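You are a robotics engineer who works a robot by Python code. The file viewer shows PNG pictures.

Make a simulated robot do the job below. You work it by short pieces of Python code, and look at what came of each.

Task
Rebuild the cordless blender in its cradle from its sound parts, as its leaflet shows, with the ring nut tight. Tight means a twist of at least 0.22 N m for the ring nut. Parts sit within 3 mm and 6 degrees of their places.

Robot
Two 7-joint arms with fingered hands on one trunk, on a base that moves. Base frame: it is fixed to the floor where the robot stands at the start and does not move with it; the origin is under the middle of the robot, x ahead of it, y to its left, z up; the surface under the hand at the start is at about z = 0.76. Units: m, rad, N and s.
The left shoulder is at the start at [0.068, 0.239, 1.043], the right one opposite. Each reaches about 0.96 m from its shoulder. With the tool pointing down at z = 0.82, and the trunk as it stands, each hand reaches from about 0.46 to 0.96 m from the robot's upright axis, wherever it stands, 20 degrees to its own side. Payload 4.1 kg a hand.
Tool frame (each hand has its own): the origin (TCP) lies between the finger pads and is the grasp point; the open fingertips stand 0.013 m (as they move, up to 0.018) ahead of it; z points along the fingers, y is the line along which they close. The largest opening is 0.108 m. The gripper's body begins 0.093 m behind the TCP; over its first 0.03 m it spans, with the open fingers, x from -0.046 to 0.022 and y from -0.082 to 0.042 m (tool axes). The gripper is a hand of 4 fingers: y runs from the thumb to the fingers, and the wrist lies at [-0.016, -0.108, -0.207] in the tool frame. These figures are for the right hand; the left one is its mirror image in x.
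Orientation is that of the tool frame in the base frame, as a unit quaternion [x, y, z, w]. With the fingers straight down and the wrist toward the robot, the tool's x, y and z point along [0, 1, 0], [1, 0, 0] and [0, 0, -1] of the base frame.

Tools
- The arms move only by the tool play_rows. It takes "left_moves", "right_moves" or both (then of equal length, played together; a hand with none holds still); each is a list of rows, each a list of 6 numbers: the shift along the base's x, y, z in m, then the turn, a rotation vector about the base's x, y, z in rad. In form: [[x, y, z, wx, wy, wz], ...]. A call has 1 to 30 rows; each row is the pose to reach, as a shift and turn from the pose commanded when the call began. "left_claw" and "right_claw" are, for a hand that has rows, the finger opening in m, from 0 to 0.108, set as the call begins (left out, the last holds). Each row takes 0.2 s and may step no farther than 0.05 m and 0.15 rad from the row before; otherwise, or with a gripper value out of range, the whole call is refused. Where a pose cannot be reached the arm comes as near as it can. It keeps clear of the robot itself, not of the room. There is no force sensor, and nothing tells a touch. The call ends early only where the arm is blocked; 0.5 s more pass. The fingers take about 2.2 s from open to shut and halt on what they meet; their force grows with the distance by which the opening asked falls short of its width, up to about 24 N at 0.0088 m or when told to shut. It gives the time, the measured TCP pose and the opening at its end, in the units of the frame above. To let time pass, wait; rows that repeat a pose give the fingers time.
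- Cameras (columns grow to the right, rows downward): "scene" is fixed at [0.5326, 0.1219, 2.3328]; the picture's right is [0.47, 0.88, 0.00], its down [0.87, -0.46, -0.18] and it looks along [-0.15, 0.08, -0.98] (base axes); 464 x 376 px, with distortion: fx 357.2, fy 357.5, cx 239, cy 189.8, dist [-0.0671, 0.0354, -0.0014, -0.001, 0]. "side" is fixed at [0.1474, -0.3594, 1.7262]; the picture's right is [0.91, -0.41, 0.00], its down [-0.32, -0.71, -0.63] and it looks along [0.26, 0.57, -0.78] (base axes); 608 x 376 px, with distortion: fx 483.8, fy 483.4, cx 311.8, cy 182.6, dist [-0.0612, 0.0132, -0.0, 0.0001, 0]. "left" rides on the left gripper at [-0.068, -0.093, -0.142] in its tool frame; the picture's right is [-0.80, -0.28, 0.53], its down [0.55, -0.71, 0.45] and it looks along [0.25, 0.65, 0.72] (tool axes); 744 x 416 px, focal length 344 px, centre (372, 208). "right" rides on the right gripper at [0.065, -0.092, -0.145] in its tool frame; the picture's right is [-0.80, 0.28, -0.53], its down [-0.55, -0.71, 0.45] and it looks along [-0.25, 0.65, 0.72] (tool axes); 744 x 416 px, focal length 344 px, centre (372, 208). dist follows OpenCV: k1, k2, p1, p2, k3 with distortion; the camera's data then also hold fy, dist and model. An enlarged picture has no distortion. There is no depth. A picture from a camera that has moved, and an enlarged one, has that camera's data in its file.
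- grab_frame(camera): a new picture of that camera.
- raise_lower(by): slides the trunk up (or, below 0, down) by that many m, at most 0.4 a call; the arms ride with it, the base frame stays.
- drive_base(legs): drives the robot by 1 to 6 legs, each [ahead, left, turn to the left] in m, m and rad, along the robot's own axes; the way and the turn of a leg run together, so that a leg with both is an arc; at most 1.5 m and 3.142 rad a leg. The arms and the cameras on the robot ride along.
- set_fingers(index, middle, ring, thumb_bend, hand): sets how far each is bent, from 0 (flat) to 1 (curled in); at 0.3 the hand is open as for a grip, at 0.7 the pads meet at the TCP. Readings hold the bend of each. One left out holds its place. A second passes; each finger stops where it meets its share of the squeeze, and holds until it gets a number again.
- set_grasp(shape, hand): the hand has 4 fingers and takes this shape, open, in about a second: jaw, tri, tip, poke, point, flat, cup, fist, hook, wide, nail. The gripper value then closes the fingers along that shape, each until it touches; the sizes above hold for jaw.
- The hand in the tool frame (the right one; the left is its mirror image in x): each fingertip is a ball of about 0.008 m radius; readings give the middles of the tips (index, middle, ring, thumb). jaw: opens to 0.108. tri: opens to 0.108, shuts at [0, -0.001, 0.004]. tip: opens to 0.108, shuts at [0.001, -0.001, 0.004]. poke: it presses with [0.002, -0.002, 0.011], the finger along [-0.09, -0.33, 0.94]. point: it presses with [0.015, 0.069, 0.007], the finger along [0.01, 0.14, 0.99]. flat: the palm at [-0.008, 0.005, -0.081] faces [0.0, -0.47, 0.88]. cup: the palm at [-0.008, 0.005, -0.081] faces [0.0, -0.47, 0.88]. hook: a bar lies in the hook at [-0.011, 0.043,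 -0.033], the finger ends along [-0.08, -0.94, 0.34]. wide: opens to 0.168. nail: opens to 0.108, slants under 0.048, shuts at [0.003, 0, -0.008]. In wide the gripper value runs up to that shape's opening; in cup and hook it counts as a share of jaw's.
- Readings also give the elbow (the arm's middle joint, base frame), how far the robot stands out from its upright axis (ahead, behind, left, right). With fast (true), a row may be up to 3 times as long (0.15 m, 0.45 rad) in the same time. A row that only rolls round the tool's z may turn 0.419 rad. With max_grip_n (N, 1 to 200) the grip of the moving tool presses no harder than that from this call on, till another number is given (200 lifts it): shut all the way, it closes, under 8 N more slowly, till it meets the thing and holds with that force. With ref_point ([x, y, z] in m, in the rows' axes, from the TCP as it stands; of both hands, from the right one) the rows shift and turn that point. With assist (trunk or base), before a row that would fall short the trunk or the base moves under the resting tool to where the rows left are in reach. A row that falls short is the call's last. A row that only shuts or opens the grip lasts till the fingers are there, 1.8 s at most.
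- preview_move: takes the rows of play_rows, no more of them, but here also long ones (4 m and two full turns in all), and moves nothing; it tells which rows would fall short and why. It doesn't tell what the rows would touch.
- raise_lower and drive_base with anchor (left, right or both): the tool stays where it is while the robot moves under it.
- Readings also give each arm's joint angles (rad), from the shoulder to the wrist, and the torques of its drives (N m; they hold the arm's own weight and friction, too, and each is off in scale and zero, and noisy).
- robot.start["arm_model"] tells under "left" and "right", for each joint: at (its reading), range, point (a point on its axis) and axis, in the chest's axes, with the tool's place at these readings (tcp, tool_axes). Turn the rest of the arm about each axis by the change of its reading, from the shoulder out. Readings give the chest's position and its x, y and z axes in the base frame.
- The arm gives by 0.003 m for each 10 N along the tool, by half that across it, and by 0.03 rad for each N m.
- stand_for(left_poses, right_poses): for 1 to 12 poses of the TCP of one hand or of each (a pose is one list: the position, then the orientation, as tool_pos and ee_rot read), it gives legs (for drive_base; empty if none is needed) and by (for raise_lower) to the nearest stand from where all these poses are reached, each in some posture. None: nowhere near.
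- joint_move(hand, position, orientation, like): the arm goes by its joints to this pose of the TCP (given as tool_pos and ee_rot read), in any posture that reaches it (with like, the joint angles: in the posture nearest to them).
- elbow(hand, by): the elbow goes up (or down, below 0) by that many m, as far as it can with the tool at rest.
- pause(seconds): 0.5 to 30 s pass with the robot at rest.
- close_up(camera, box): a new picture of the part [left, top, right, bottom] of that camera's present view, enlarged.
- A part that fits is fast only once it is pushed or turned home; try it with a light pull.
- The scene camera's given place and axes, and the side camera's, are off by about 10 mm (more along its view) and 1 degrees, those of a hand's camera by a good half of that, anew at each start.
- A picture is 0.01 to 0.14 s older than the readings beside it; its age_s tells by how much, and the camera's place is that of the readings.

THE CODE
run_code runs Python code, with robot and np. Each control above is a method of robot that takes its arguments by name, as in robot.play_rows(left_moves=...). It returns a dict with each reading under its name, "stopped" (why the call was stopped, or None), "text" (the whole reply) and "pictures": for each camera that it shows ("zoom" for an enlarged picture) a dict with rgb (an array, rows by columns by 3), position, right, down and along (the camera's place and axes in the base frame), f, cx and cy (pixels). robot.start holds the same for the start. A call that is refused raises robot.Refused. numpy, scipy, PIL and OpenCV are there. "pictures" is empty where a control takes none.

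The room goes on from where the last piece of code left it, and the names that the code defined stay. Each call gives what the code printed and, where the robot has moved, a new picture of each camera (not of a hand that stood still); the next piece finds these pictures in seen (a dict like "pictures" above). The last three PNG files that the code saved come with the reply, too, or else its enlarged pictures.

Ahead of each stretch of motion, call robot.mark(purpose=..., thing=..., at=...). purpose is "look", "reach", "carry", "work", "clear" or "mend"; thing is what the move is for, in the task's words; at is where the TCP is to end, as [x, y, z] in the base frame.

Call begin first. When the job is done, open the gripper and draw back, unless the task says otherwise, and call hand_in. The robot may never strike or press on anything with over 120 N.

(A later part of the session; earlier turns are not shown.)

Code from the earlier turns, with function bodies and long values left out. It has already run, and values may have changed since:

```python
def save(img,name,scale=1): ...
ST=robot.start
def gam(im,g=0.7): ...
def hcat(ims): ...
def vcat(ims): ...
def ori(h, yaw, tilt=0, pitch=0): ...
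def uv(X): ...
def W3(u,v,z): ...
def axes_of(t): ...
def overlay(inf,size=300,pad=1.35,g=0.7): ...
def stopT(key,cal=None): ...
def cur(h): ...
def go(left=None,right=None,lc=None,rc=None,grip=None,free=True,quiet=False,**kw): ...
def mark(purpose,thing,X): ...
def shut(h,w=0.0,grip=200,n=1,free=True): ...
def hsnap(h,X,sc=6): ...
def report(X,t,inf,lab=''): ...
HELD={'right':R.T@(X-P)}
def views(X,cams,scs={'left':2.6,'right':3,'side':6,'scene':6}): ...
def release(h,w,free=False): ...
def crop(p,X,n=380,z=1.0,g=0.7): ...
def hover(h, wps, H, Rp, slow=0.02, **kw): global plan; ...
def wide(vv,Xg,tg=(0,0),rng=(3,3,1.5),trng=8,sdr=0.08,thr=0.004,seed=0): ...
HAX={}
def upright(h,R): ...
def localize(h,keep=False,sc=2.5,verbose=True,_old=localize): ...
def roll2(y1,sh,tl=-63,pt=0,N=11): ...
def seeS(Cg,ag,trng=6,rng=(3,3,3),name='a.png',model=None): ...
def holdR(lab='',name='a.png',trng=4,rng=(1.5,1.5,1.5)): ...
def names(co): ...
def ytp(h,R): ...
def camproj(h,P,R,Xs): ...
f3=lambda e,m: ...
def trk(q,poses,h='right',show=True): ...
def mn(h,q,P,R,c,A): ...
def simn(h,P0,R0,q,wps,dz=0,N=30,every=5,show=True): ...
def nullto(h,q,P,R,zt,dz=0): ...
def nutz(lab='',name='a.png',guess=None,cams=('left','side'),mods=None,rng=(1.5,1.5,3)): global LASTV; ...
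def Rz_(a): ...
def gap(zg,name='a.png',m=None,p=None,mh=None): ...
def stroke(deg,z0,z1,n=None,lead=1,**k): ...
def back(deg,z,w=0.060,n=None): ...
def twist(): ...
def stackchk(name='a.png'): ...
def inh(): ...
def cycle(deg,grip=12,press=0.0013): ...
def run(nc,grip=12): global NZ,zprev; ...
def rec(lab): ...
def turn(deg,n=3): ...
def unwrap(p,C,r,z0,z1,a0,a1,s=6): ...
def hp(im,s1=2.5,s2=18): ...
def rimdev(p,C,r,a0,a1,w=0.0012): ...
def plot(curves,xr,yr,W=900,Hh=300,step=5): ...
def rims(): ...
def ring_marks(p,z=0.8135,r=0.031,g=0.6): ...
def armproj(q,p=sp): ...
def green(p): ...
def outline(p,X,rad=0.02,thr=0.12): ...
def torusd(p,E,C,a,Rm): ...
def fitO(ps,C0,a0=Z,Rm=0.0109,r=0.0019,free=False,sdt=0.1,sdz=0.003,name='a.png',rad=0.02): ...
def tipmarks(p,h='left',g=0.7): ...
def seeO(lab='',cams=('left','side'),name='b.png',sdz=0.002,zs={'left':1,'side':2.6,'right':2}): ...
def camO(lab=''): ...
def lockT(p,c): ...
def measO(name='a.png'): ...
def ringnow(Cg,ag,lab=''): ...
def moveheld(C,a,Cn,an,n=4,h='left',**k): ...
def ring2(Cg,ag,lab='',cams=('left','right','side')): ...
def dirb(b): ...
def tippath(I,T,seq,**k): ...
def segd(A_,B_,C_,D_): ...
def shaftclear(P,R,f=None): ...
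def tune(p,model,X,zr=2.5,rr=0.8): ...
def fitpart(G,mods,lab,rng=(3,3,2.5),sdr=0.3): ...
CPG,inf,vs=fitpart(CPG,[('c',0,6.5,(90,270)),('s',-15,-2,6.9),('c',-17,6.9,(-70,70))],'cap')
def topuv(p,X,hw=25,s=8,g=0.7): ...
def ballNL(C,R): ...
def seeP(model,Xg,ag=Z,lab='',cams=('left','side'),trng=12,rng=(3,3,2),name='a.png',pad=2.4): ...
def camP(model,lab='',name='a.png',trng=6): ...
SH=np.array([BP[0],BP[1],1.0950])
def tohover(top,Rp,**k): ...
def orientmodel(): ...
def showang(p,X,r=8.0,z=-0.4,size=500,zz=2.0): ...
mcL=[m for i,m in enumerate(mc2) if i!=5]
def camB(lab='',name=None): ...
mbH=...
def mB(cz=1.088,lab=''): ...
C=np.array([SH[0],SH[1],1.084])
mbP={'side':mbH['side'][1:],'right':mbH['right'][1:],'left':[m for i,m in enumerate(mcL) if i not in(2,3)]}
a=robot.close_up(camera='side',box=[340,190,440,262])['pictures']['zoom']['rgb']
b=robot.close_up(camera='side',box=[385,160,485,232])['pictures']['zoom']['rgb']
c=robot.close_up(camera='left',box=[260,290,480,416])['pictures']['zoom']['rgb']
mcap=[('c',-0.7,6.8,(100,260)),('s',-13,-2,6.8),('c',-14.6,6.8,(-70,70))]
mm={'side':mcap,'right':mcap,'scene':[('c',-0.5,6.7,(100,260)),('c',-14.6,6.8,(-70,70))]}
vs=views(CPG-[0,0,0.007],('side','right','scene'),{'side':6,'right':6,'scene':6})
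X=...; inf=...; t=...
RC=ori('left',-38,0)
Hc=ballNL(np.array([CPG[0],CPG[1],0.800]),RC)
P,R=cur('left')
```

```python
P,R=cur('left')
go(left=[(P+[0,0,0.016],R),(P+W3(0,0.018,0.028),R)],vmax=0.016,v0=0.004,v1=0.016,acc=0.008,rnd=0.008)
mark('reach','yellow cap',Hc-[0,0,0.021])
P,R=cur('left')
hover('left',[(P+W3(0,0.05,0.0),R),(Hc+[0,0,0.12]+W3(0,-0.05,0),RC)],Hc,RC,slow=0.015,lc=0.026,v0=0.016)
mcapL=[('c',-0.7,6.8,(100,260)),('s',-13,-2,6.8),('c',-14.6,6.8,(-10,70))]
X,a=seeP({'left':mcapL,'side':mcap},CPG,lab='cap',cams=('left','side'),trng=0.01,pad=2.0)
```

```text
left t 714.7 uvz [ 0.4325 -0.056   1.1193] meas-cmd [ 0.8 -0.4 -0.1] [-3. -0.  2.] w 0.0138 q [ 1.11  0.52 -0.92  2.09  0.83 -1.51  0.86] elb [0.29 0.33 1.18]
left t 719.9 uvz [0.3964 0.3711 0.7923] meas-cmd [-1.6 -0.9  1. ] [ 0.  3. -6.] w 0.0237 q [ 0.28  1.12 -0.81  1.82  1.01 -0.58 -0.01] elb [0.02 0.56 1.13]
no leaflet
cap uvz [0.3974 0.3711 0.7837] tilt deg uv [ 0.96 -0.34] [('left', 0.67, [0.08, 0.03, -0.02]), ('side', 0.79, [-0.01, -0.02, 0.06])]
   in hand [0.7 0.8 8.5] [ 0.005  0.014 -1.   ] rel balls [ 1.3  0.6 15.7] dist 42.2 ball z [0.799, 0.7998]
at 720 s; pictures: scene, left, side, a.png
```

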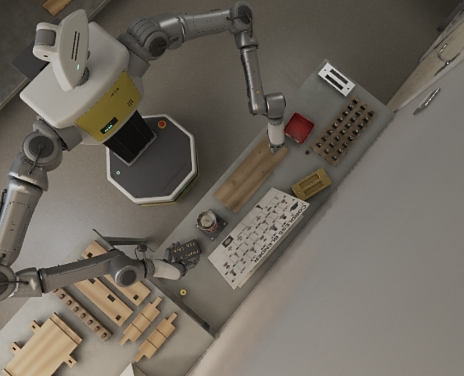

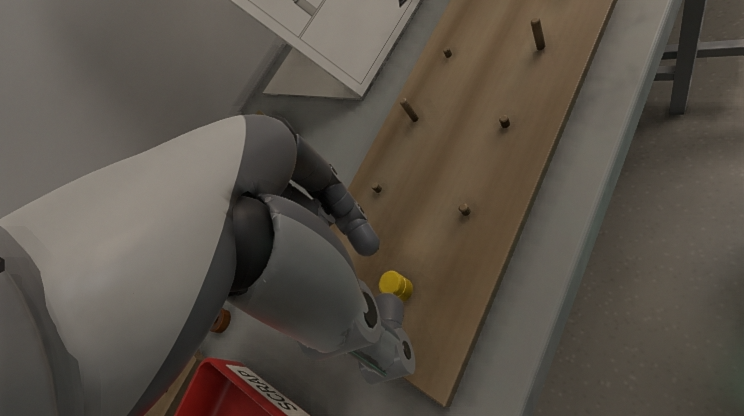

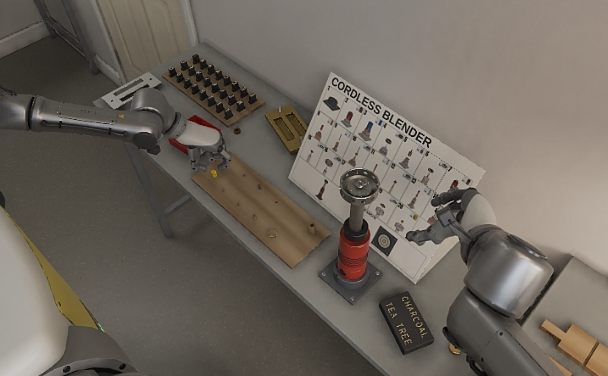

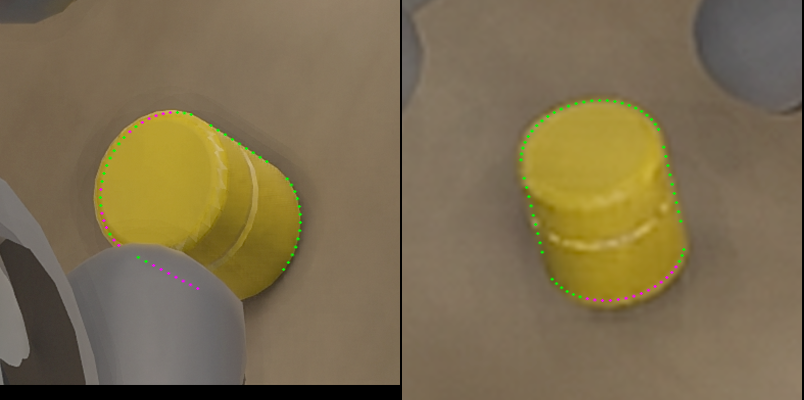

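```python
P,R=cur('left'); d=R@np.array([0.0022,0.0009,0]); d[2]=0; T=P+d+[0,0,-0.0208]
go(left=[(P+d+[0,0,-0.006],R),(T,R)],vmax=0.008,v0=0.003,v1=0.002,acc=0.003,rnd=0.002,free=False)
mcapL=[('c',-1.0,6.85,(100,230)),('c',0,5.9,(0,90)),('s',-13,-2,6.85,(1,)),('c',-15.2,6.85,(5,70))]
mcapS=[('c',-0.8,6.85,(100,260)),('s',-13,-2,6.85),('c',-15.2,6.85,(-70,70))]
X,a=seeP({'left':mcapL,'side':mcapS},X,lab='cap',cams=('left','side'),trng=0.01,pad=2.0)
print(np.array(ST['left_fingertips'])[[0,3]])
```

```text
left t 721.4 uvz [0.3984 0.3722 0.7715] meas-cmd [ 0.1 -0.7 -0.7] [-3. -0. -0.] w 0.0237 q [ 0.29  1.09 -0.83  1.75  1.02 -0.55 -0.05] elb [0.03 0.56 1.12]
no leaflet
cap uvz [0.3961 0.3694 0.7857] tilt deg uv [-1.57 -0.47] [('left', 0.8, [0.07, 0.06, -0.04, 0.04]), ('side', 0.97, [0.01, -0.03, 0.02])]
   in hand [ -3.2  -0.6 -14.9] [-0.027 -0.018 -0.999] rel balls [-2.6 -0.8 -7.8] dist 42.2 ball z [0.7776, 0.7783]
[[-0.0014  0.0213 -0.0068]
 [ 0.0002 -0.0209 -0.0075]]
at 721 s; pictures: scene, left, side, a.png
```

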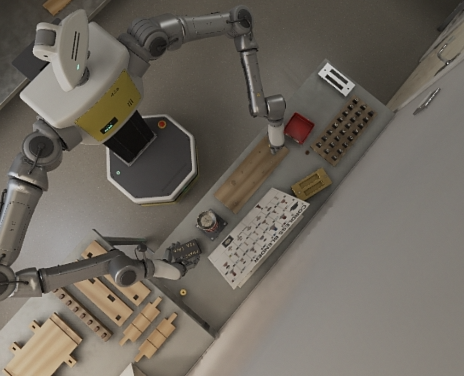

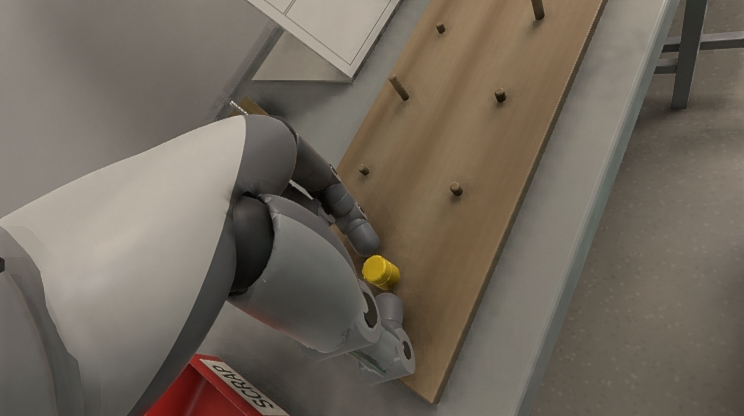

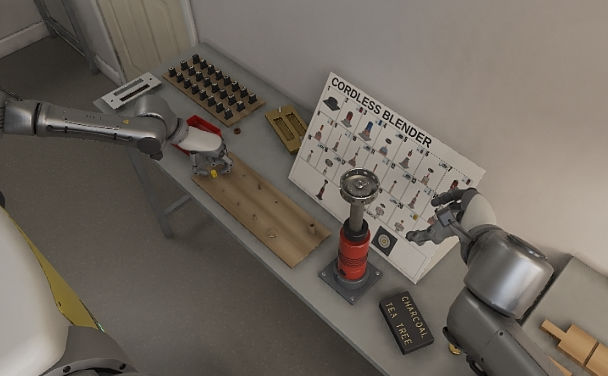

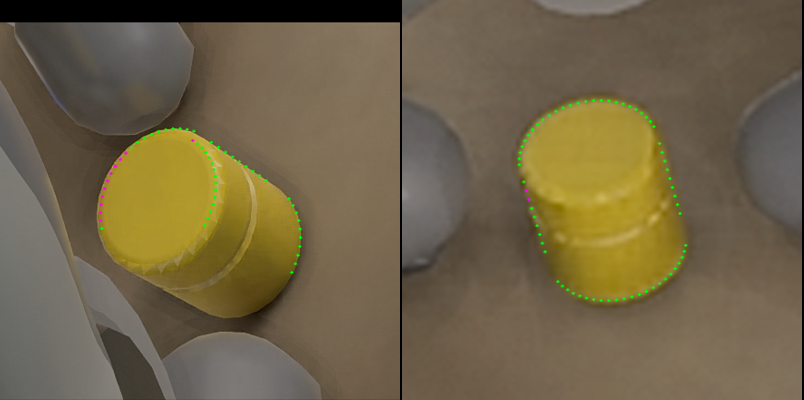

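```python
P,R=stopT(('left',ST['t'])); p=hsnap('left',W3(0.3971,0.3709,0.778),6)
mcapL=[('c',-1.0,6.85,(100,260)),('s',-13,-2,6.85),('c',-15.2,6.85,(-70,70))]
for z in (0.7830,0.7837,0.7845):
    X,t,inf=wide([(p,mcapL)],W3(0.3971,0.3709,z),(0,0),rng=(2.5,2.5,0),trng=0,sdr=0.2); report(X,t,inf,'cap'); print((R.T@(X-P)*1e3).round(1))
save(overlay(inf[0],400,1.6,0.7),'a.png')
```

```text
cap uvz [0.3985 0.3694 0.783 ] tilt deg uv [ 0. -0.] [('left', 1.0, [0.34, 0.26, 0.44])]
[ -1.7   1.3 -12.2]
cap uvz [0.398  0.3695 0.7837] tilt deg uv [-0.  0.] [('left', 1.0, [0.3, 0.23, 0.38])]
[ -1.9   0.8 -12.9]
cap uvz [0.3974 0.3695 0.7845] tilt deg uv [-0. -0.] [('left', 1.0, [0.25, 0.19, 0.31])]
[ -2.3   0.3 -13.7]
at 721 s; pictures: a.png
```

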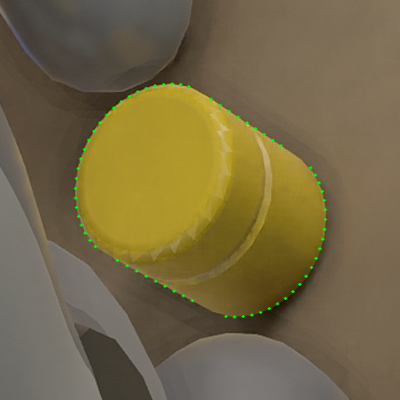

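```python
shut('left',0.0,5,n=2,free=False)
HELD['left']=np.array([-1.9,0.5,-12.9])*1e-3; HAX['left']=np.array([0,0,-1.0])
mcapL=[('c',-1.0,7.13,(100,250)),('s',-13,-2,7.05,(1,)),('c',-15.2,7.2,(10,70))]
mcapS=[('c',-0.8,7.0,(110,250)),('s',-14,-9,7.0),('c',-15.2,7.1,(-70,70))]
P,R=stopT(('left',ST['t'])); Xg=P+R@HELD['left']
vs=views(Xg-[0,0,0.007],('left','side','right'),{'left':6,'side':6,'right':6})
save(hcat([crop(vs[c],Xg-[0,0,0.007],420,z,0.7) for c,z in (('left',1.3),('side',4),('right',3))]),'b.png')
X0,a0,p0=camP(mcapL,'shut',trng=8)
print((np.array(ST['left_fingertips'])[[0,3]]*1e3).round(1))
```

```text
left t 722.9 uvz [0.3984 0.3722 0.7715] meas-cmd [ 0.1 -0.7 -0.6] [-3. -0. -0.] w 0.0095 q [ 0.29  1.09 -0.83  1.75  1.02 -0.55 -0.05] elb [0.03 0.56 1.12]
   shut t 722.9 image pos mm at 165: [ 0.15 27.72] depth 173.2 axis tool [-0.008  0.029 -1.   ] in hand [ -2.72   1.02 -14.52] inl 0.93
[[ -1.7  12.9  -8.2]
 [ -2.  -11.5  -8.9]]
at 723 s; pictures: scene, left, side, b.png, a.png
```

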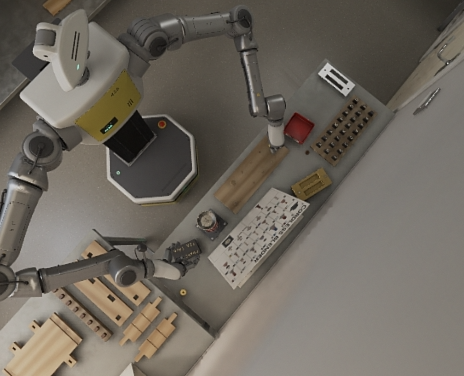

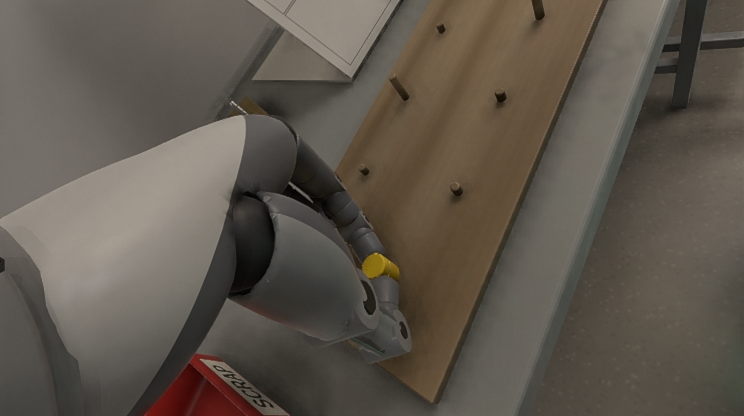

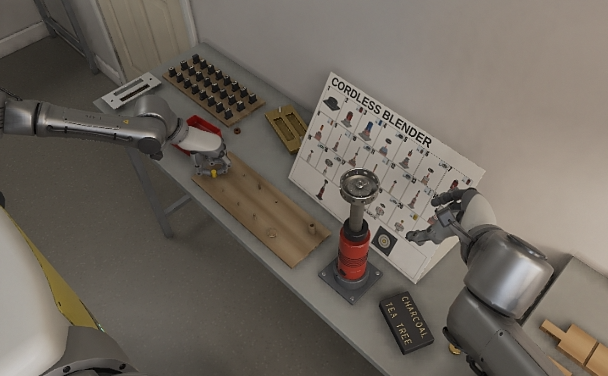

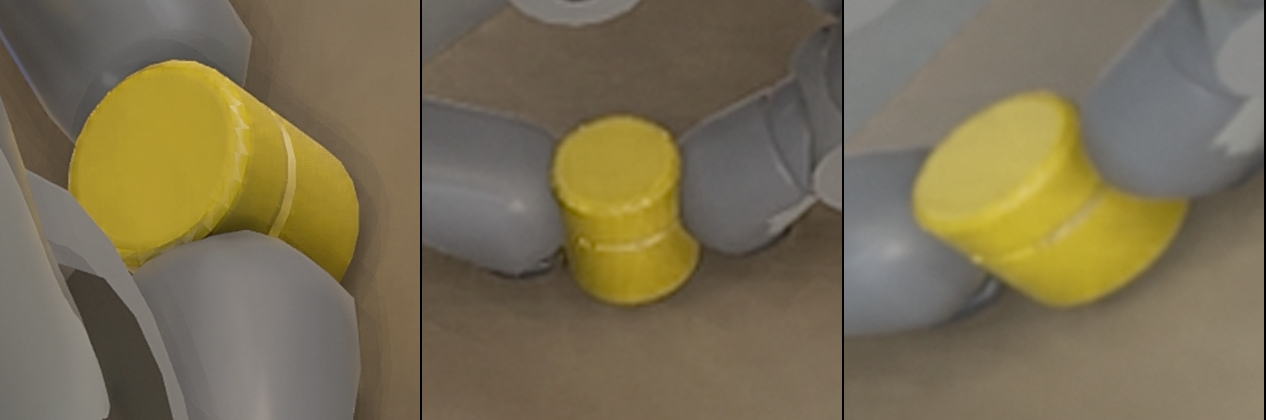

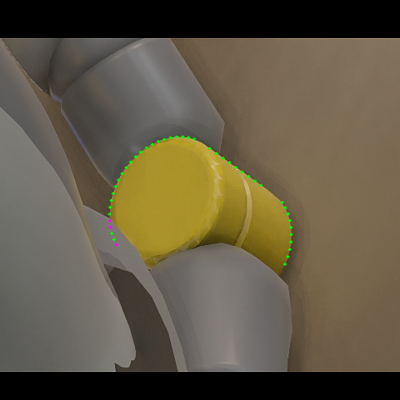

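```python
P,R=cur('left'); mark('carry','yellow cap',np.array([SH[0],SH[1],1.087]))
HELD['left']=np.array([-2.3,1.3,-13.8])*1e-3
go(left=[(P+W3(0,0,0.016),R)],vmax=0.005,v0=0.002,v1=0.003,acc=0.002,free=True)
X1,a1,p1=camP(mcapL,'lifted',trng=10)
print((np.array(ST['left_fingertips'])[[0,3]]*1e3).round(1))
P,R=stopT(('left',ST['t'])); Xg=P+R@HELD['left']
vs=views(Xg-[0,0,0.007],('left','side','right'),{'left':6,'side':6,'right':6})
save(hcat([crop(vs[c],Xg-[0,0,0.007],420,z,0.7) for c,z in (('left',1.3),('side',3),('right',2.4))]),'b.png')
```

```text
left t 724.2 uvz [0.3989 0.3726 0.787 ] meas-cmd [ 0.9  0.7 -0.9] [-3.  0.  1.] w 0.0095 q [ 0.29  1.11 -0.82  1.79  1.02 -0.57 -0.03] elb [0.02 0.56 1.13]
   lifted t 724.2 image pos mm at 165: [ 0.31 27.6 ] depth 173.4 axis tool [-0.018  0.026 -1.   ] in hand [ -2.86   1.15 -14.34] inl 0.91
[[ -1.7  12.9  -8.2]
 [ -2.  -11.5  -8.9]]
at 724 s; pictures: scene, left, side, a.png, b.png
```

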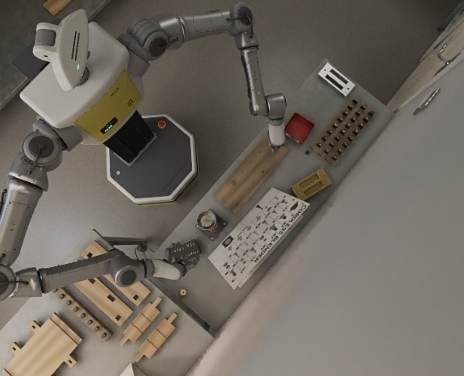

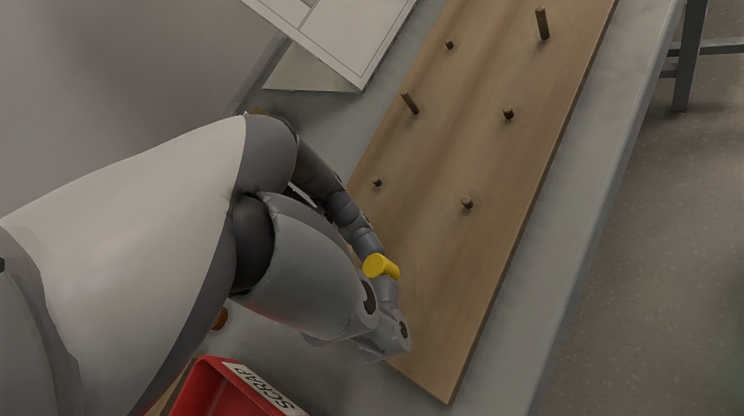

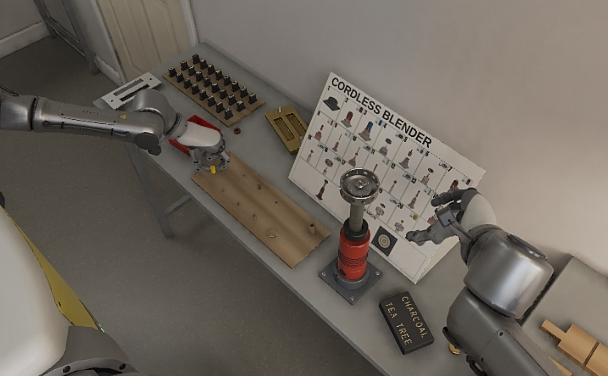

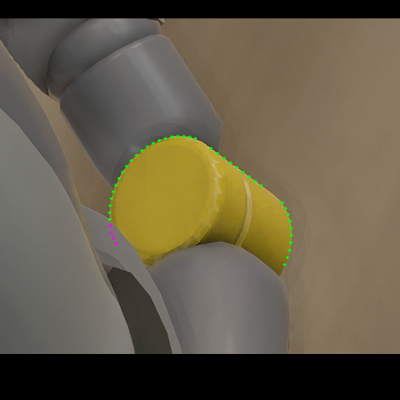

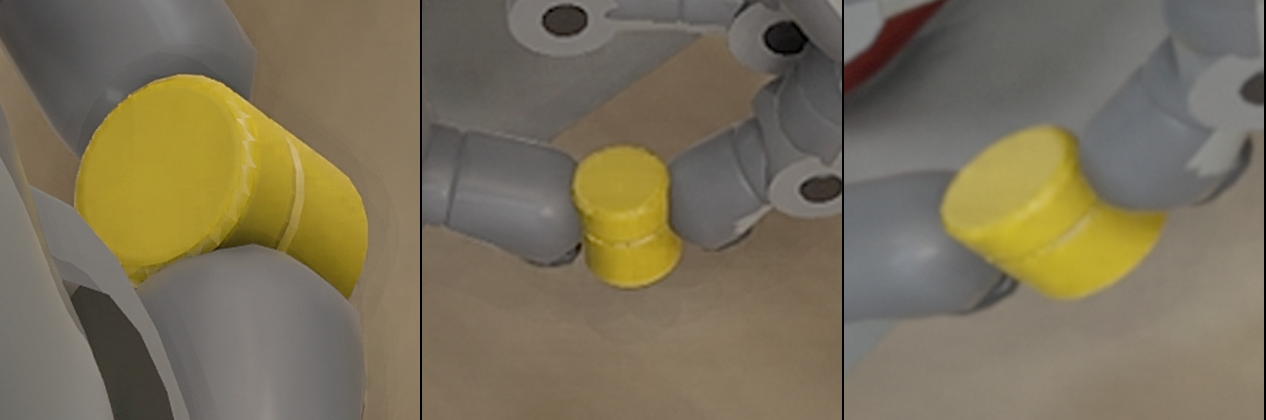

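```python
HELD['left']=np.array([-2.6,1.3,-14.0])*1e-3; HAX['left']=np.array([-0.015,0.025,-1.0]); HAX['left']/=np.linalg.norm(HAX['left'])
Rp=upright('left',ori('left',-40,0))
tohover(1.1160,Rp)
mcapR=[('c',-0.8,7.0,(150,250)),('s',-14,-9,7.0),('c',-15.2,7.1,(-70,70))]
mcH={'left':mcapL,'side':mcapS,'right':mcapR}
mshT4={'left':[('c',-6.9,31.9,(-40,145))],'right':[('s',-9,-1.5,2.3),('c',-6.9,32.1,(-70,30)),('c',-11.2,6.96,(-70,70))],'side':[('s',-9,-1.5,2.3),('c',-6.9,32.1,(-80,80)),('c',-11.2,6.96,(-70,70))]}
C=np.array([SH[0],SH[1],1.1]); localize('left',verbose=False); localize('right',verbose=False); vs=views(C,('left','right','side'),{'left':4,'right':5,'side':6})
save(hcat([crop(vs[c],C,480,z,0.7) for c,z in (('left',1.15),('right',1.15),('side',2.4))]),'b.png')
X1,a1,p1=camP(mcapL,'hover',trng=10,name=None)
```

```text
left t 729.7 uvz [ 0.4314 -0.0735  1.1027] meas-cmd [ 2.4 -1.1  0.8] [ 2. -7. -0.] w 0.0076 q [ 1.09  0.48 -0.96  2.07  0.78 -1.48  0.87] elb [0.28 0.32 1.17]
   hover t 729.7 image pos mm at 165: [ 0.73 27.93] depth 173.5 axis tool [-0.027  0.024 -0.999] in hand [ -2.97   0.86 -13.84] inl 0.89
at 730 s; pictures: scene, left, side, b.png
```

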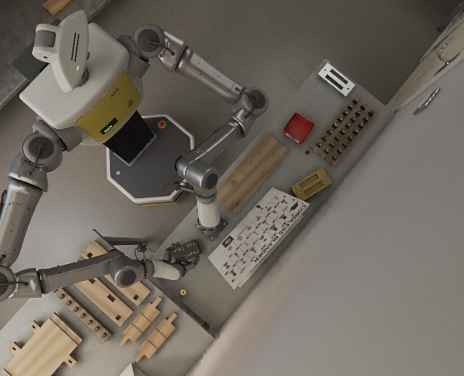

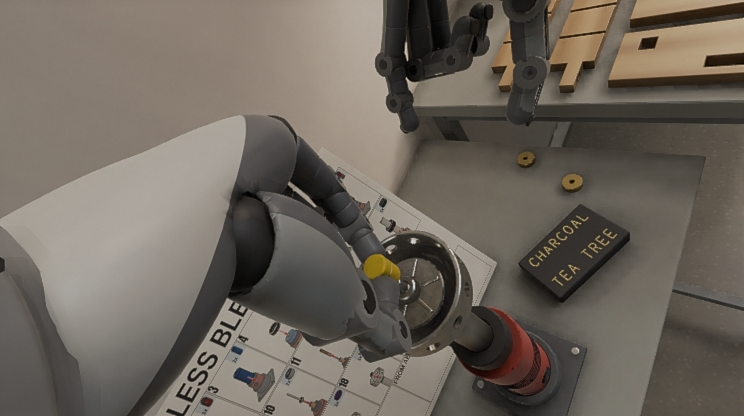

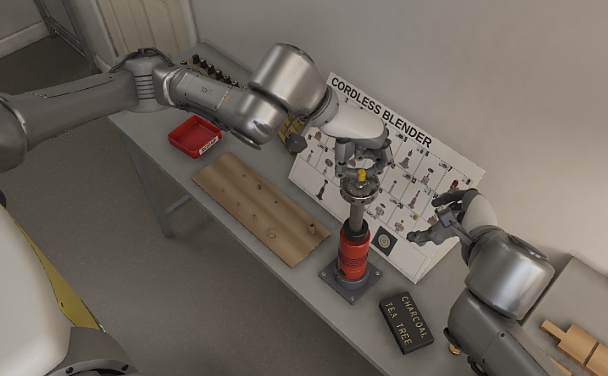

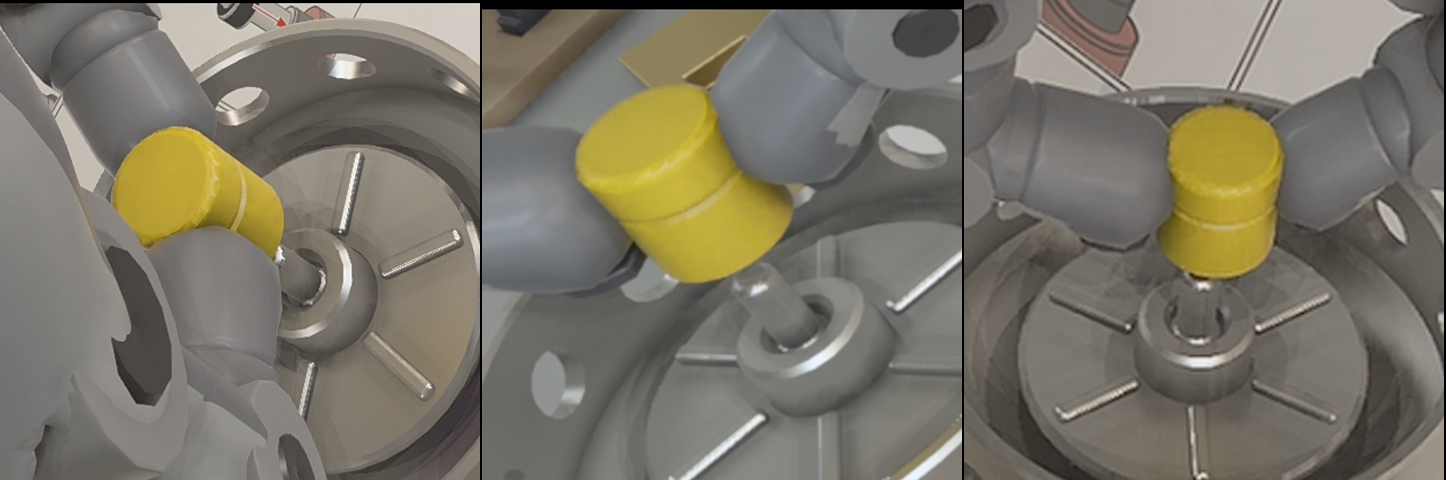

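```python
mtip={'right':[('s',-9,-1.5,2.3),('c',-0.6,2.3,(100,260)),('c',-0.7,2.3,(-80,80))],'side':[('s',-9,-2,2.3),('c',-0.7,2.3,(-80,80))],'left':[('s',-10,-3,2.3,(1,)),('c',-11.5,2.95,(-10,70))]}
X,t,inf=wide([(vs[c],mtip[c]) for c in ('right','side')],SH,(0,0),rng=(1.5,1.5,1),trng=0,sdr=0.05); report(X,t,inf,'tip'); TIPX=X; o1=[overlay(i,330,1.8,0.7) for i in inf]
X,t,inf=wide([(vs[c],mtip[c]) for c in ('right','side','left')],SH,(0,0),rng=(1.5,1.5,1),trng=0,sdr=0.05); report(X,t,inf,'tip3'); o1=[overlay(i,330,1.8,0.7) for i in inf]
P,R=stopT(('left',ST['t'])); Xg=P+R@HELD['left']
mcH['side']=[('c',-0.9,7.0,(110,250)),('s',-15,-11,7.0),('c',-15.4,7.0,(-80,80)),('c',-1.3,7.0,(-70,70))]
mcH['right']=[('c',-0.9,7.0,(160,260)),('s',-15,-2,7.0,(-1,)),('c',-15.4,7.0,(-80,80))]
for cams in (('right','side'),('left',),('right','side','left')):
    X,t,inf=wide([(vs[c],mcH[c]) for c in cams],Xg,(0,0),rng=(2.5,2.5,2),trng=5,sdr=0.1); report(X,t,inf,'cap'); print('   foot-tip',(uv(X-0.016*axes_of(t)[2]-TIPX)*1e3).round(2),'in hand',(R.T@(X-P)*1e3).round(1))
save(vcat([hcat(o1),hcat([overlay(i,330,1.4,0.7) for i in inf])]),'a.png')
```

```text
tip uvz [ 0.4277 -0.0752  1.0948] tilt deg uv [ 0. -0.] [('right', 0.62, [0.01, -0.1, 0.05]), ('side', 0.69, [-0.0, -0.12])]
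tip3 uvz [ 0.4284 -0.0749  1.0948] tilt deg uv [-0. -0.] [('right', 0.52, [0.02, -0.07, -0.02]), ('side', 0.47, [0.02, 0.03]), ('left', 0.89, [0.05, -0.09])]
cap uvz [ 0.4293 -0.0756  1.1167] tilt deg uv [0.89 0.08] [('right', 0.81, [0.05, 0.03, 0.18]), ('side', 0.88, [-0.05, -0.04, -0.09, -0.18])]
   foot-tip [ 1.29 -0.42  5.92] in hand [ -3.1   1.  -14.3]
cap uvz [ 0.4301 -0.0756  1.1155] tilt deg uv [ 0.12 -0.6 ] [('left', 0.91, [-0.02, 0.01, -0.01])]
   foot-tip [ 2.31 -0.25  4.69] in hand [ -2.6   1.5 -13. ]
cap uvz [ 0.4294 -0.0754  1.1165] tilt deg uv [ 0.41 -0.36] [('right', 0.92, [0.12, 0.12, 0.12]), ('side', 0.87, [-0.09, -0.03, -0.03, -0.2]), ('left', 0.91, [-0.1, -0.03, -0.06])]
   foot-tip [ 1.54 -0.17  5.7 ] in hand [ -3.   1. -14.]
at 730 s; pictures: a.png
```

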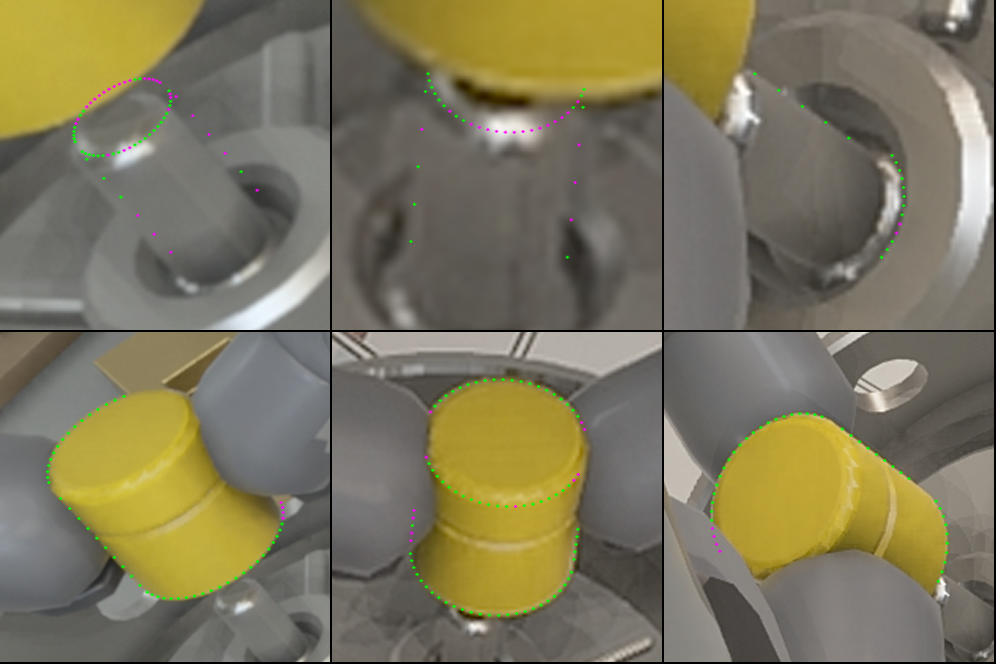

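```python
TIPU=W3(0.4277,-0.0749,1.0949)
def mC(hc=0.016):
    C=np.array([SH[0],SH[1],1.098]); localize('left',verbose=False); localize('right',verbose=False); vs=views(C,('left','right','side'),{'left':4,'right':5,'side':6})
    P,R=stopT(('left',ST['t'])); Xg=P+R@HELD['left']; ag=R@HAX['left']
    mh={'right':[('c',-0.9,6.96,(-80,80)),('c',0,6.27,(-80,80)),('c',-7.5,6.96,(-70,70))],'side':[('c',-0.9,6.96,(-80,80)),('c',0,6.27,(-80,80)),('c',-7.5,6.96,(-70,70)),('c',-7.5,20.43,(-100,100))],'left':[m for i,m in enumerate(mcL) if i not in(2,3)]}
    Xh,_,ih=wide([(vs[c],mh[c]) for c in ('right','side')],W3(0.428,-0.0747,1.0847),(0,0),rng=(2,2,1.5),trng=0,sdr=0.05); report(Xh,_,ih,'hub rs')
    Xl,_,il=wide([(vs['left'],mh['left'])],W3(0.4285,-0.0747,1.0847),(0,0),rng=(2,2,0),trng=0,sdr=0.03); report(Xl,_,il,'hub l')
    for cams in (('right','side'),('left',),('right','side','left')):
        X,t,inf=wide([(vs[c],mcH[c]) for c in cams],Xg,ag[:2]/ag[2],rng=(2.5,2.5,2.5),trng=7,sdr=0.1); report(X,t,inf,'cap'); print('   foot-tip',(uv(X-hc*axes_of(t)[2]-TIPU)*1e3).round(2),'in hand',(R.T@(X-P)*1e3).round(1),(R.T@axes_of(t)[2]).round(3))
    save(vcat([hcat([crop(vs[c],C,420,z,0.7) for c,z in (('right',1.15),('side',2.4),('left',1.15))]),hcat([overlay(i,420,1.6,0.7) for i in inf])]),'a.png')
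    print((np.array(ST['left_fingertips'])[[0,3]]*1e3).round(1).tolist())
    return X,t
_=mC()
P,R=cur('left')
go(left=[(P+W3(-0.0014,0.0004,-0.004),R)],vmax=0.003,v0=0.0015,v1=0.0015,acc=0.002,free=False)
X,t=mC()
```

```text
hub rs uvz [ 0.4283 -0.0747  1.0853] tilt deg uv [-0.  0.] [('right', 0.93, [-0.03, 0.02, 0.23]), ('side', 0.87, [-0.09, -0.1, 0.09, -0.14])]
hub l uvz [ 0.4288 -0.0748  1.0847] tilt deg uv [ 0. -0.] [('left', 0.98, [-0.01, 0.01, 0.02, -0.02])]
cap uvz [ 0.4293 -0.0755  1.1167] tilt deg uv [ 1.26 -0.03] [('right', 0.83, [0.05, 0.04, 0.19]), ('side', 0.87, [-0.09, -0.01, -0.11, -0.18])]
   foot-tip [ 1.29 -0.61  5.82] in hand [ -3.1   1.  -14.2] [ 0.001  0.049 -0.999]
cap uvz [ 0.4296 -0.0754  1.1159] tilt deg uv [-0.94 -0.31] [('left', 0.89, [0.05, 0.06, 0.02])]
   foot-tip [ 2.16 -0.43  5.03] in hand [ -2.8   1.1 -13.5] [-0.027  0.022 -0.999]
cap uvz [ 0.4294 -0.0754  1.1165] tilt deg uv [ 0.72 -0.49] [('right', 0.9, [0.11, 0.11, 0.11]), ('side', 0.88, [-0.12, 0.03, -0.04, -0.22]), ('left', 0.89, [-0.07, 0.02, -0.05])]
   foot-tip [ 1.54 -0.36  5.61] in hand [ -2.9   1.  -14. ] [-0.011  0.047 -0.999]
[[-2.0, 11.4, -7.3], [-2.0, -11.5, -8.9]]
left t 730.6 uvz [ 0.43   -0.0731  1.0987] meas-cmd [-0.3  1.4  0.1] [-0. -1.  1.] w 0.0076 q [ 1.09  0.49 -0.96  2.08  0.77 -1.48  0.87] elb [0.28 0.33 1.17]
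hub rs uvz [ 0.4284 -0.0747  1.0852] tilt deg uv [0. 0.] [('right', 0.92, [-0.03, 0.03, 0.21]), ('side', 0.86, [-0.07, -0.1, 0.09, -0.13])]
hub l uvz [ 0.4286 -0.0748  1.0847] tilt deg uv [-0.  0.] [('left', 0.96, [0.0, 0.01, 0.02, -0.02])]
cap uvz [ 0.4284 -0.0736  1.1128] tilt deg uv [1.48 0.21] [('right', 0.98, [0.04, 0.05, 0.13]), ('side', 0.89, [-0.02, -0.01, -0.12, -0.18])]
   foot-tip [0.32 1.28 1.94] in hand [ -2.6   1.  -14.2] [ 0.007  0.049 -0.999]
cap uvz [ 0.4278 -0.0737  1.1128] tilt deg uv [-1.2  -0.38] [('left', 0.89, [0.02, 0.04, 0.02])]
   foot-tip [0.43 1.29 1.95] in hand [ -3.1   0.6 -14.2] [-0.03   0.02  -0.999]
cap uvz [ 0.4283 -0.0737  1.1128] tilt deg uv [ 1.01 -0.58] [('right', 0.94, [0.05, -0.01, 0.13]), ('side', 0.88, [0.08, 0.02, -0.17, -0.33]), ('left', 0.89, [-0.13, 0.08, 0.05])]
   foot-tip [0.29 1.31 1.95] in hand [ -2.8   1.  -14.2] [-0.008  0.052 -0.999]
[[-2.0, 11.4, -7.3], [-2.0, -11.5, -8.9]]
at 731 s; pictures: scene, left, side, a.png
```

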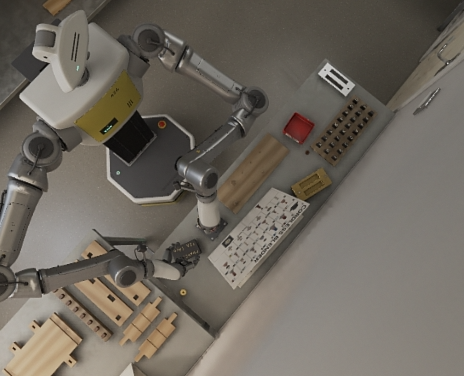

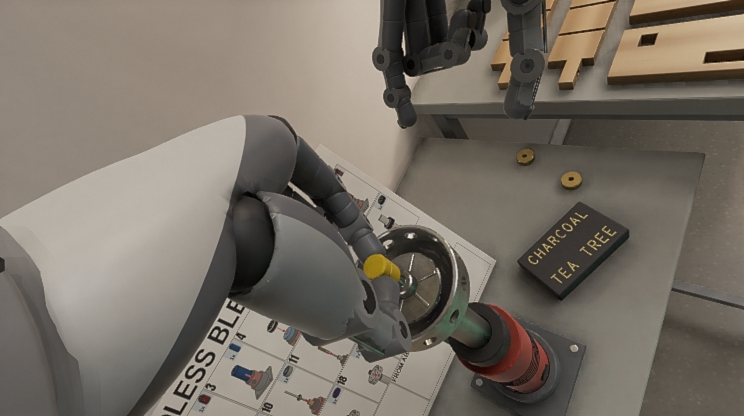

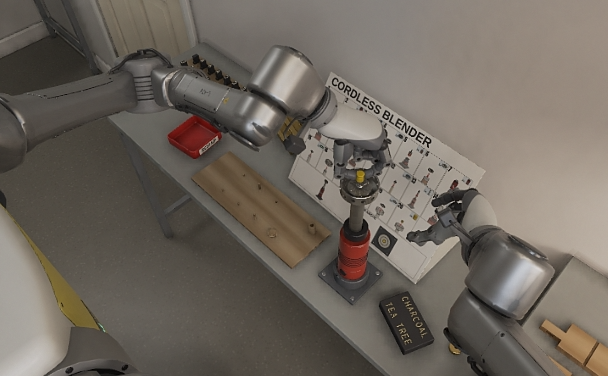

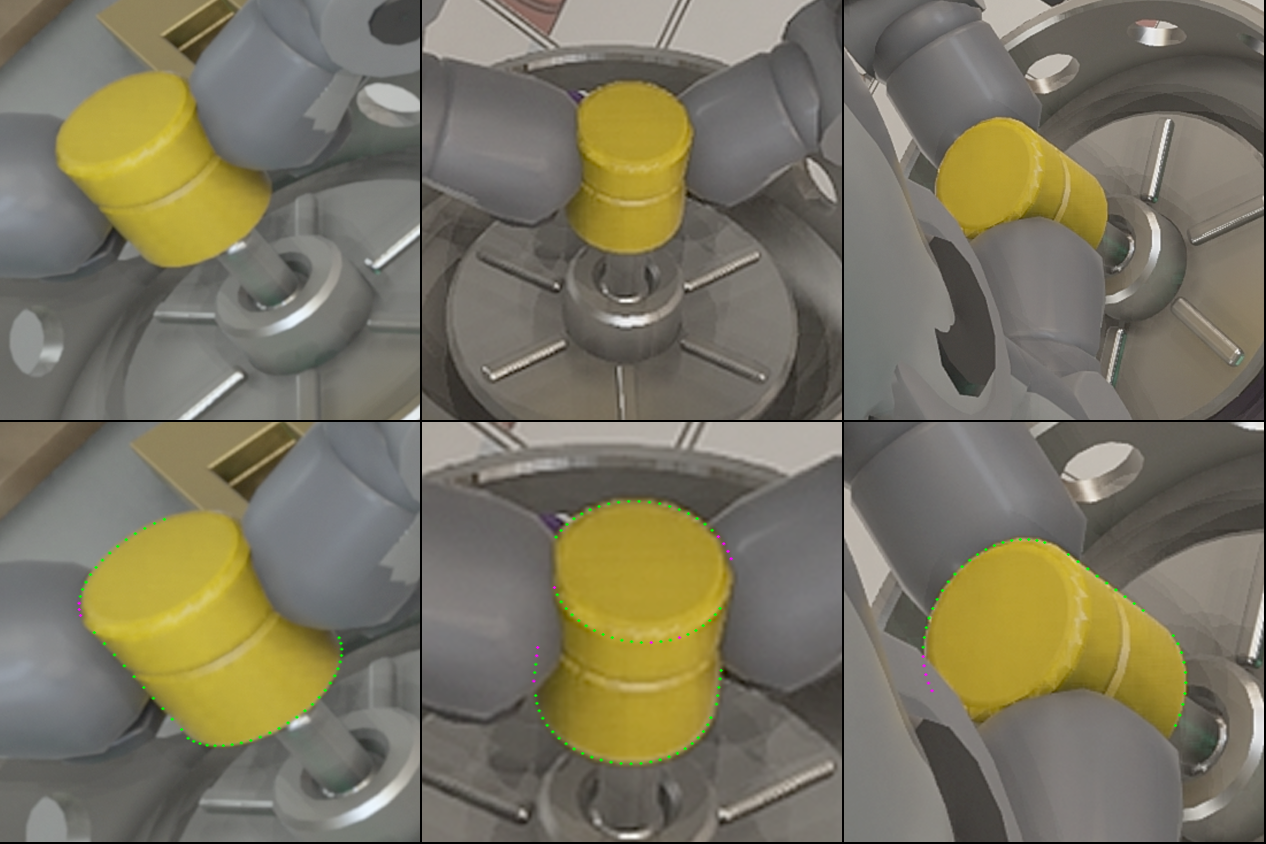

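```python
P,R=cur('left')
go(left=[(P+W3(-0.0001,-0.0011,-0.0010),R)],vmax=0.001,v0=0.0008,v1=0.0008,acc=0.002,free=False)
X,t=mC()
```

```text
left t 731.5 uvz [ 0.4299 -0.0742  1.0977] meas-cmd [-1.1  1.9 -0.1] [-0. -0.  1.] w 0.0076 q [ 1.08  0.48 -0.96  2.08  0.77 -1.48  0.88] elb [0.28 0.33 1.17]
hub rs uvz [ 0.4284 -0.0747  1.0852] tilt deg uv [ 0. -0.] [('right', 0.89, [-0.02, 0.04, 0.2]), ('side', 0.82, [-0.08, -0.11, 0.08, -0.14])]
hub l uvz [ 0.4287 -0.0747  1.0847] tilt deg uv [-0. -0.] [('left', 0.98, [-0.01, 0.0, 0.02, -0.02])]
cap uvz [ 0.428  -0.0748  1.1115] tilt deg uv [1.58 0.25] [('right', 0.9, [0.02, 0.09, 0.19]), ('side', 0.89, [-0.01, -0.06, -0.12, -0.13])]
   foot-tip [-0.16 -0.    0.56] in hand [ -2.8   1.1 -14.1] [ 0.008  0.05  -0.999]
cap uvz [ 0.4278 -0.0748  1.1112] tilt deg uv [-0.13 -0.53] [('left', 0.89, [0.03, 0.06, 0.0])]
   foot-tip [0.17 0.27 0.31] in hand [ -2.9   1.  -13.8] [-0.021  0.036 -0.999]
cap uvz [ 0.428  -0.0748  1.1113] tilt deg uv [ 1.31 -0.48] [('right', 0.9, [0.06, 0.11, 0.2]), ('side', 0.87, [-0.02, 0.02, -0.06, -0.19]), ('left', 0.86, [-0.05, 0.04, -0.04])]
   foot-tip [-0.04  0.25  0.41] in hand [ -2.8   1.1 -13.9] [-0.004  0.055 -0.999]
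[[-2.0, 11.4, -7.3], [-2.0, -11.5, -8.9]]
at 732 s; pictures: scene, side, a.png
```

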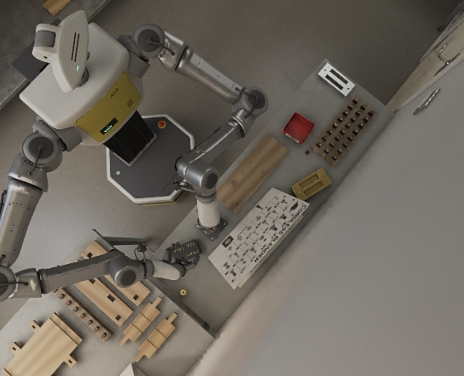

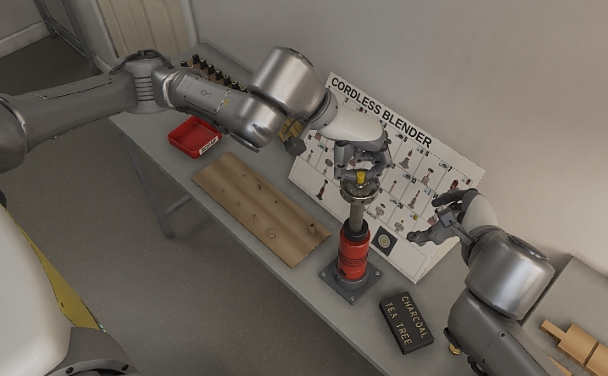

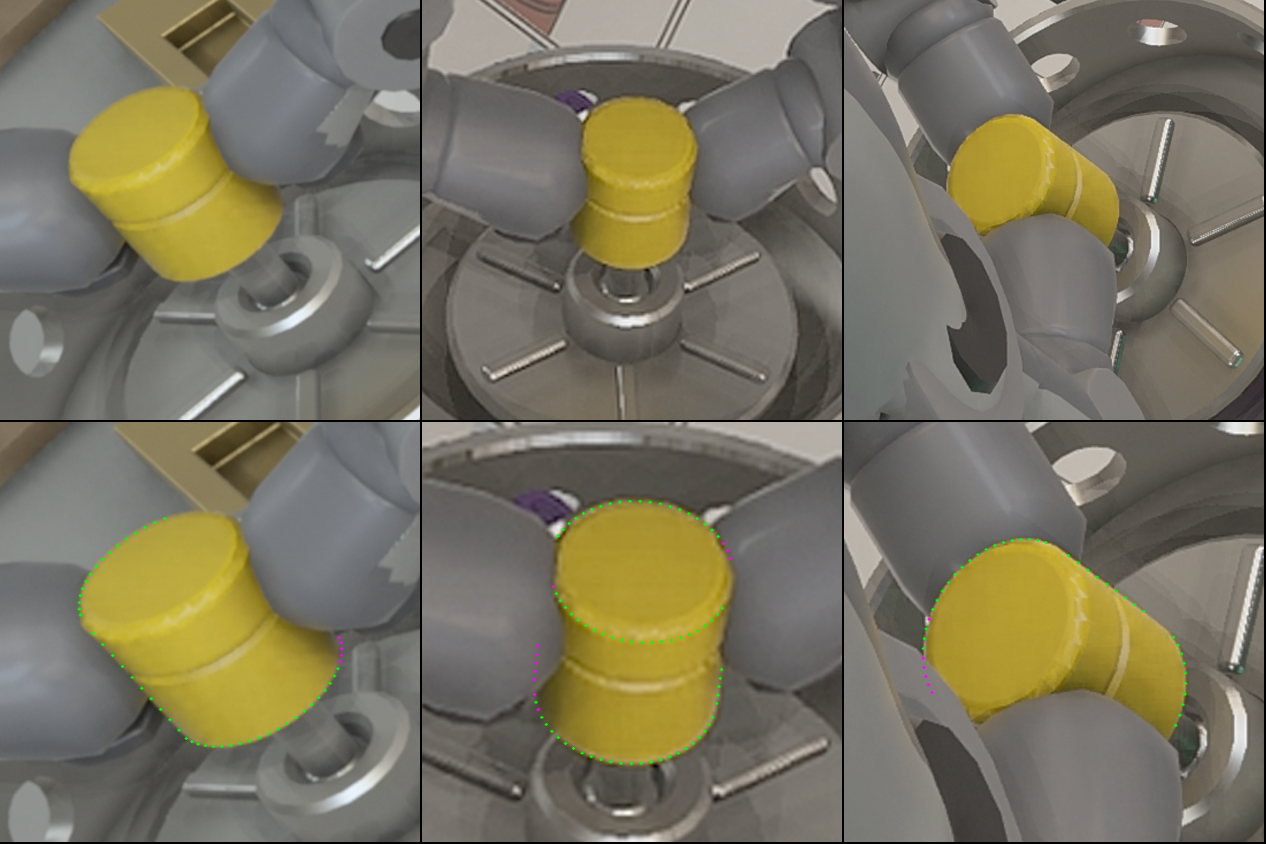

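```python
P,R=cur('left')
go(left=[(P+W3(0.0001,0,-0.005),R)],vmax=0.0015,v0=0.001,v1=0.001,acc=0.002,free=False)
X,t=mC()
```

```text
left t 732.8 uvz [ 0.43   -0.0742  1.0927] meas-cmd [-0.7  2.1 -0.8] [ 0. -1.  1.] w 0.0076 q [ 1.08  0.48 -0.97  2.07  0.76 -1.48  0.87] elb [0.28 0.33 1.16]
hub rs uvz [ 0.4284 -0.0746  1.0852] tilt deg uv [-0. -0.] [('right', 0.69, [-0.01, 0.04, 0.06]), ('side', 0.81, [-0.08, -0.09, 0.1, -0.11])]
hub l uvz [ 0.4287 -0.0747  1.0847] tilt deg uv [0. 0.] [('left', 0.93, [-0.01, 0.0, 0.03, -0.02])]
cap uvz [ 0.4278 -0.0747  1.1061] tilt deg uv [1.78 0.24] [('right', 0.88, [0.01, 0.01, 0.19]), ('side', 0.89, [-0.05, -0.04, -0.11, -0.13])]
   foot-tip [-0.39  0.17 -4.84] in hand [ -2.8   1.1 -14.2] [ 0.011  0.053 -0.999]
cap uvz [ 0.4281 -0.0748  1.1052] tilt deg uv [ 0.87 -0.84] [('left', 0.89, [0.02, 0.07, 0.0])]
   foot-tip [ 0.2   0.36 -5.66] in hand [ -2.6   1.4 -13.4] [-0.014  0.053 -0.999]
cap uvz [ 0.4278 -0.0747  1.1059] tilt deg uv [ 1.31 -0.62] [('right', 0.9, [0.05, 0.02, 0.18]), ('side', 0.85, [-0.0, 0.01, -0.08, -0.25]), ('left', 0.89, [-0.1, 0.03, -0.01])]
   foot-tip [-0.29  0.38 -4.97] in hand [ -2.8   1.1 -14.1] [-0.006  0.056 -0.998]
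[[-2.0, 11.4, -7.3], [-2.0, -11.5, -8.9]]
at 733 s; pictures: scene, left, side, a.png
```

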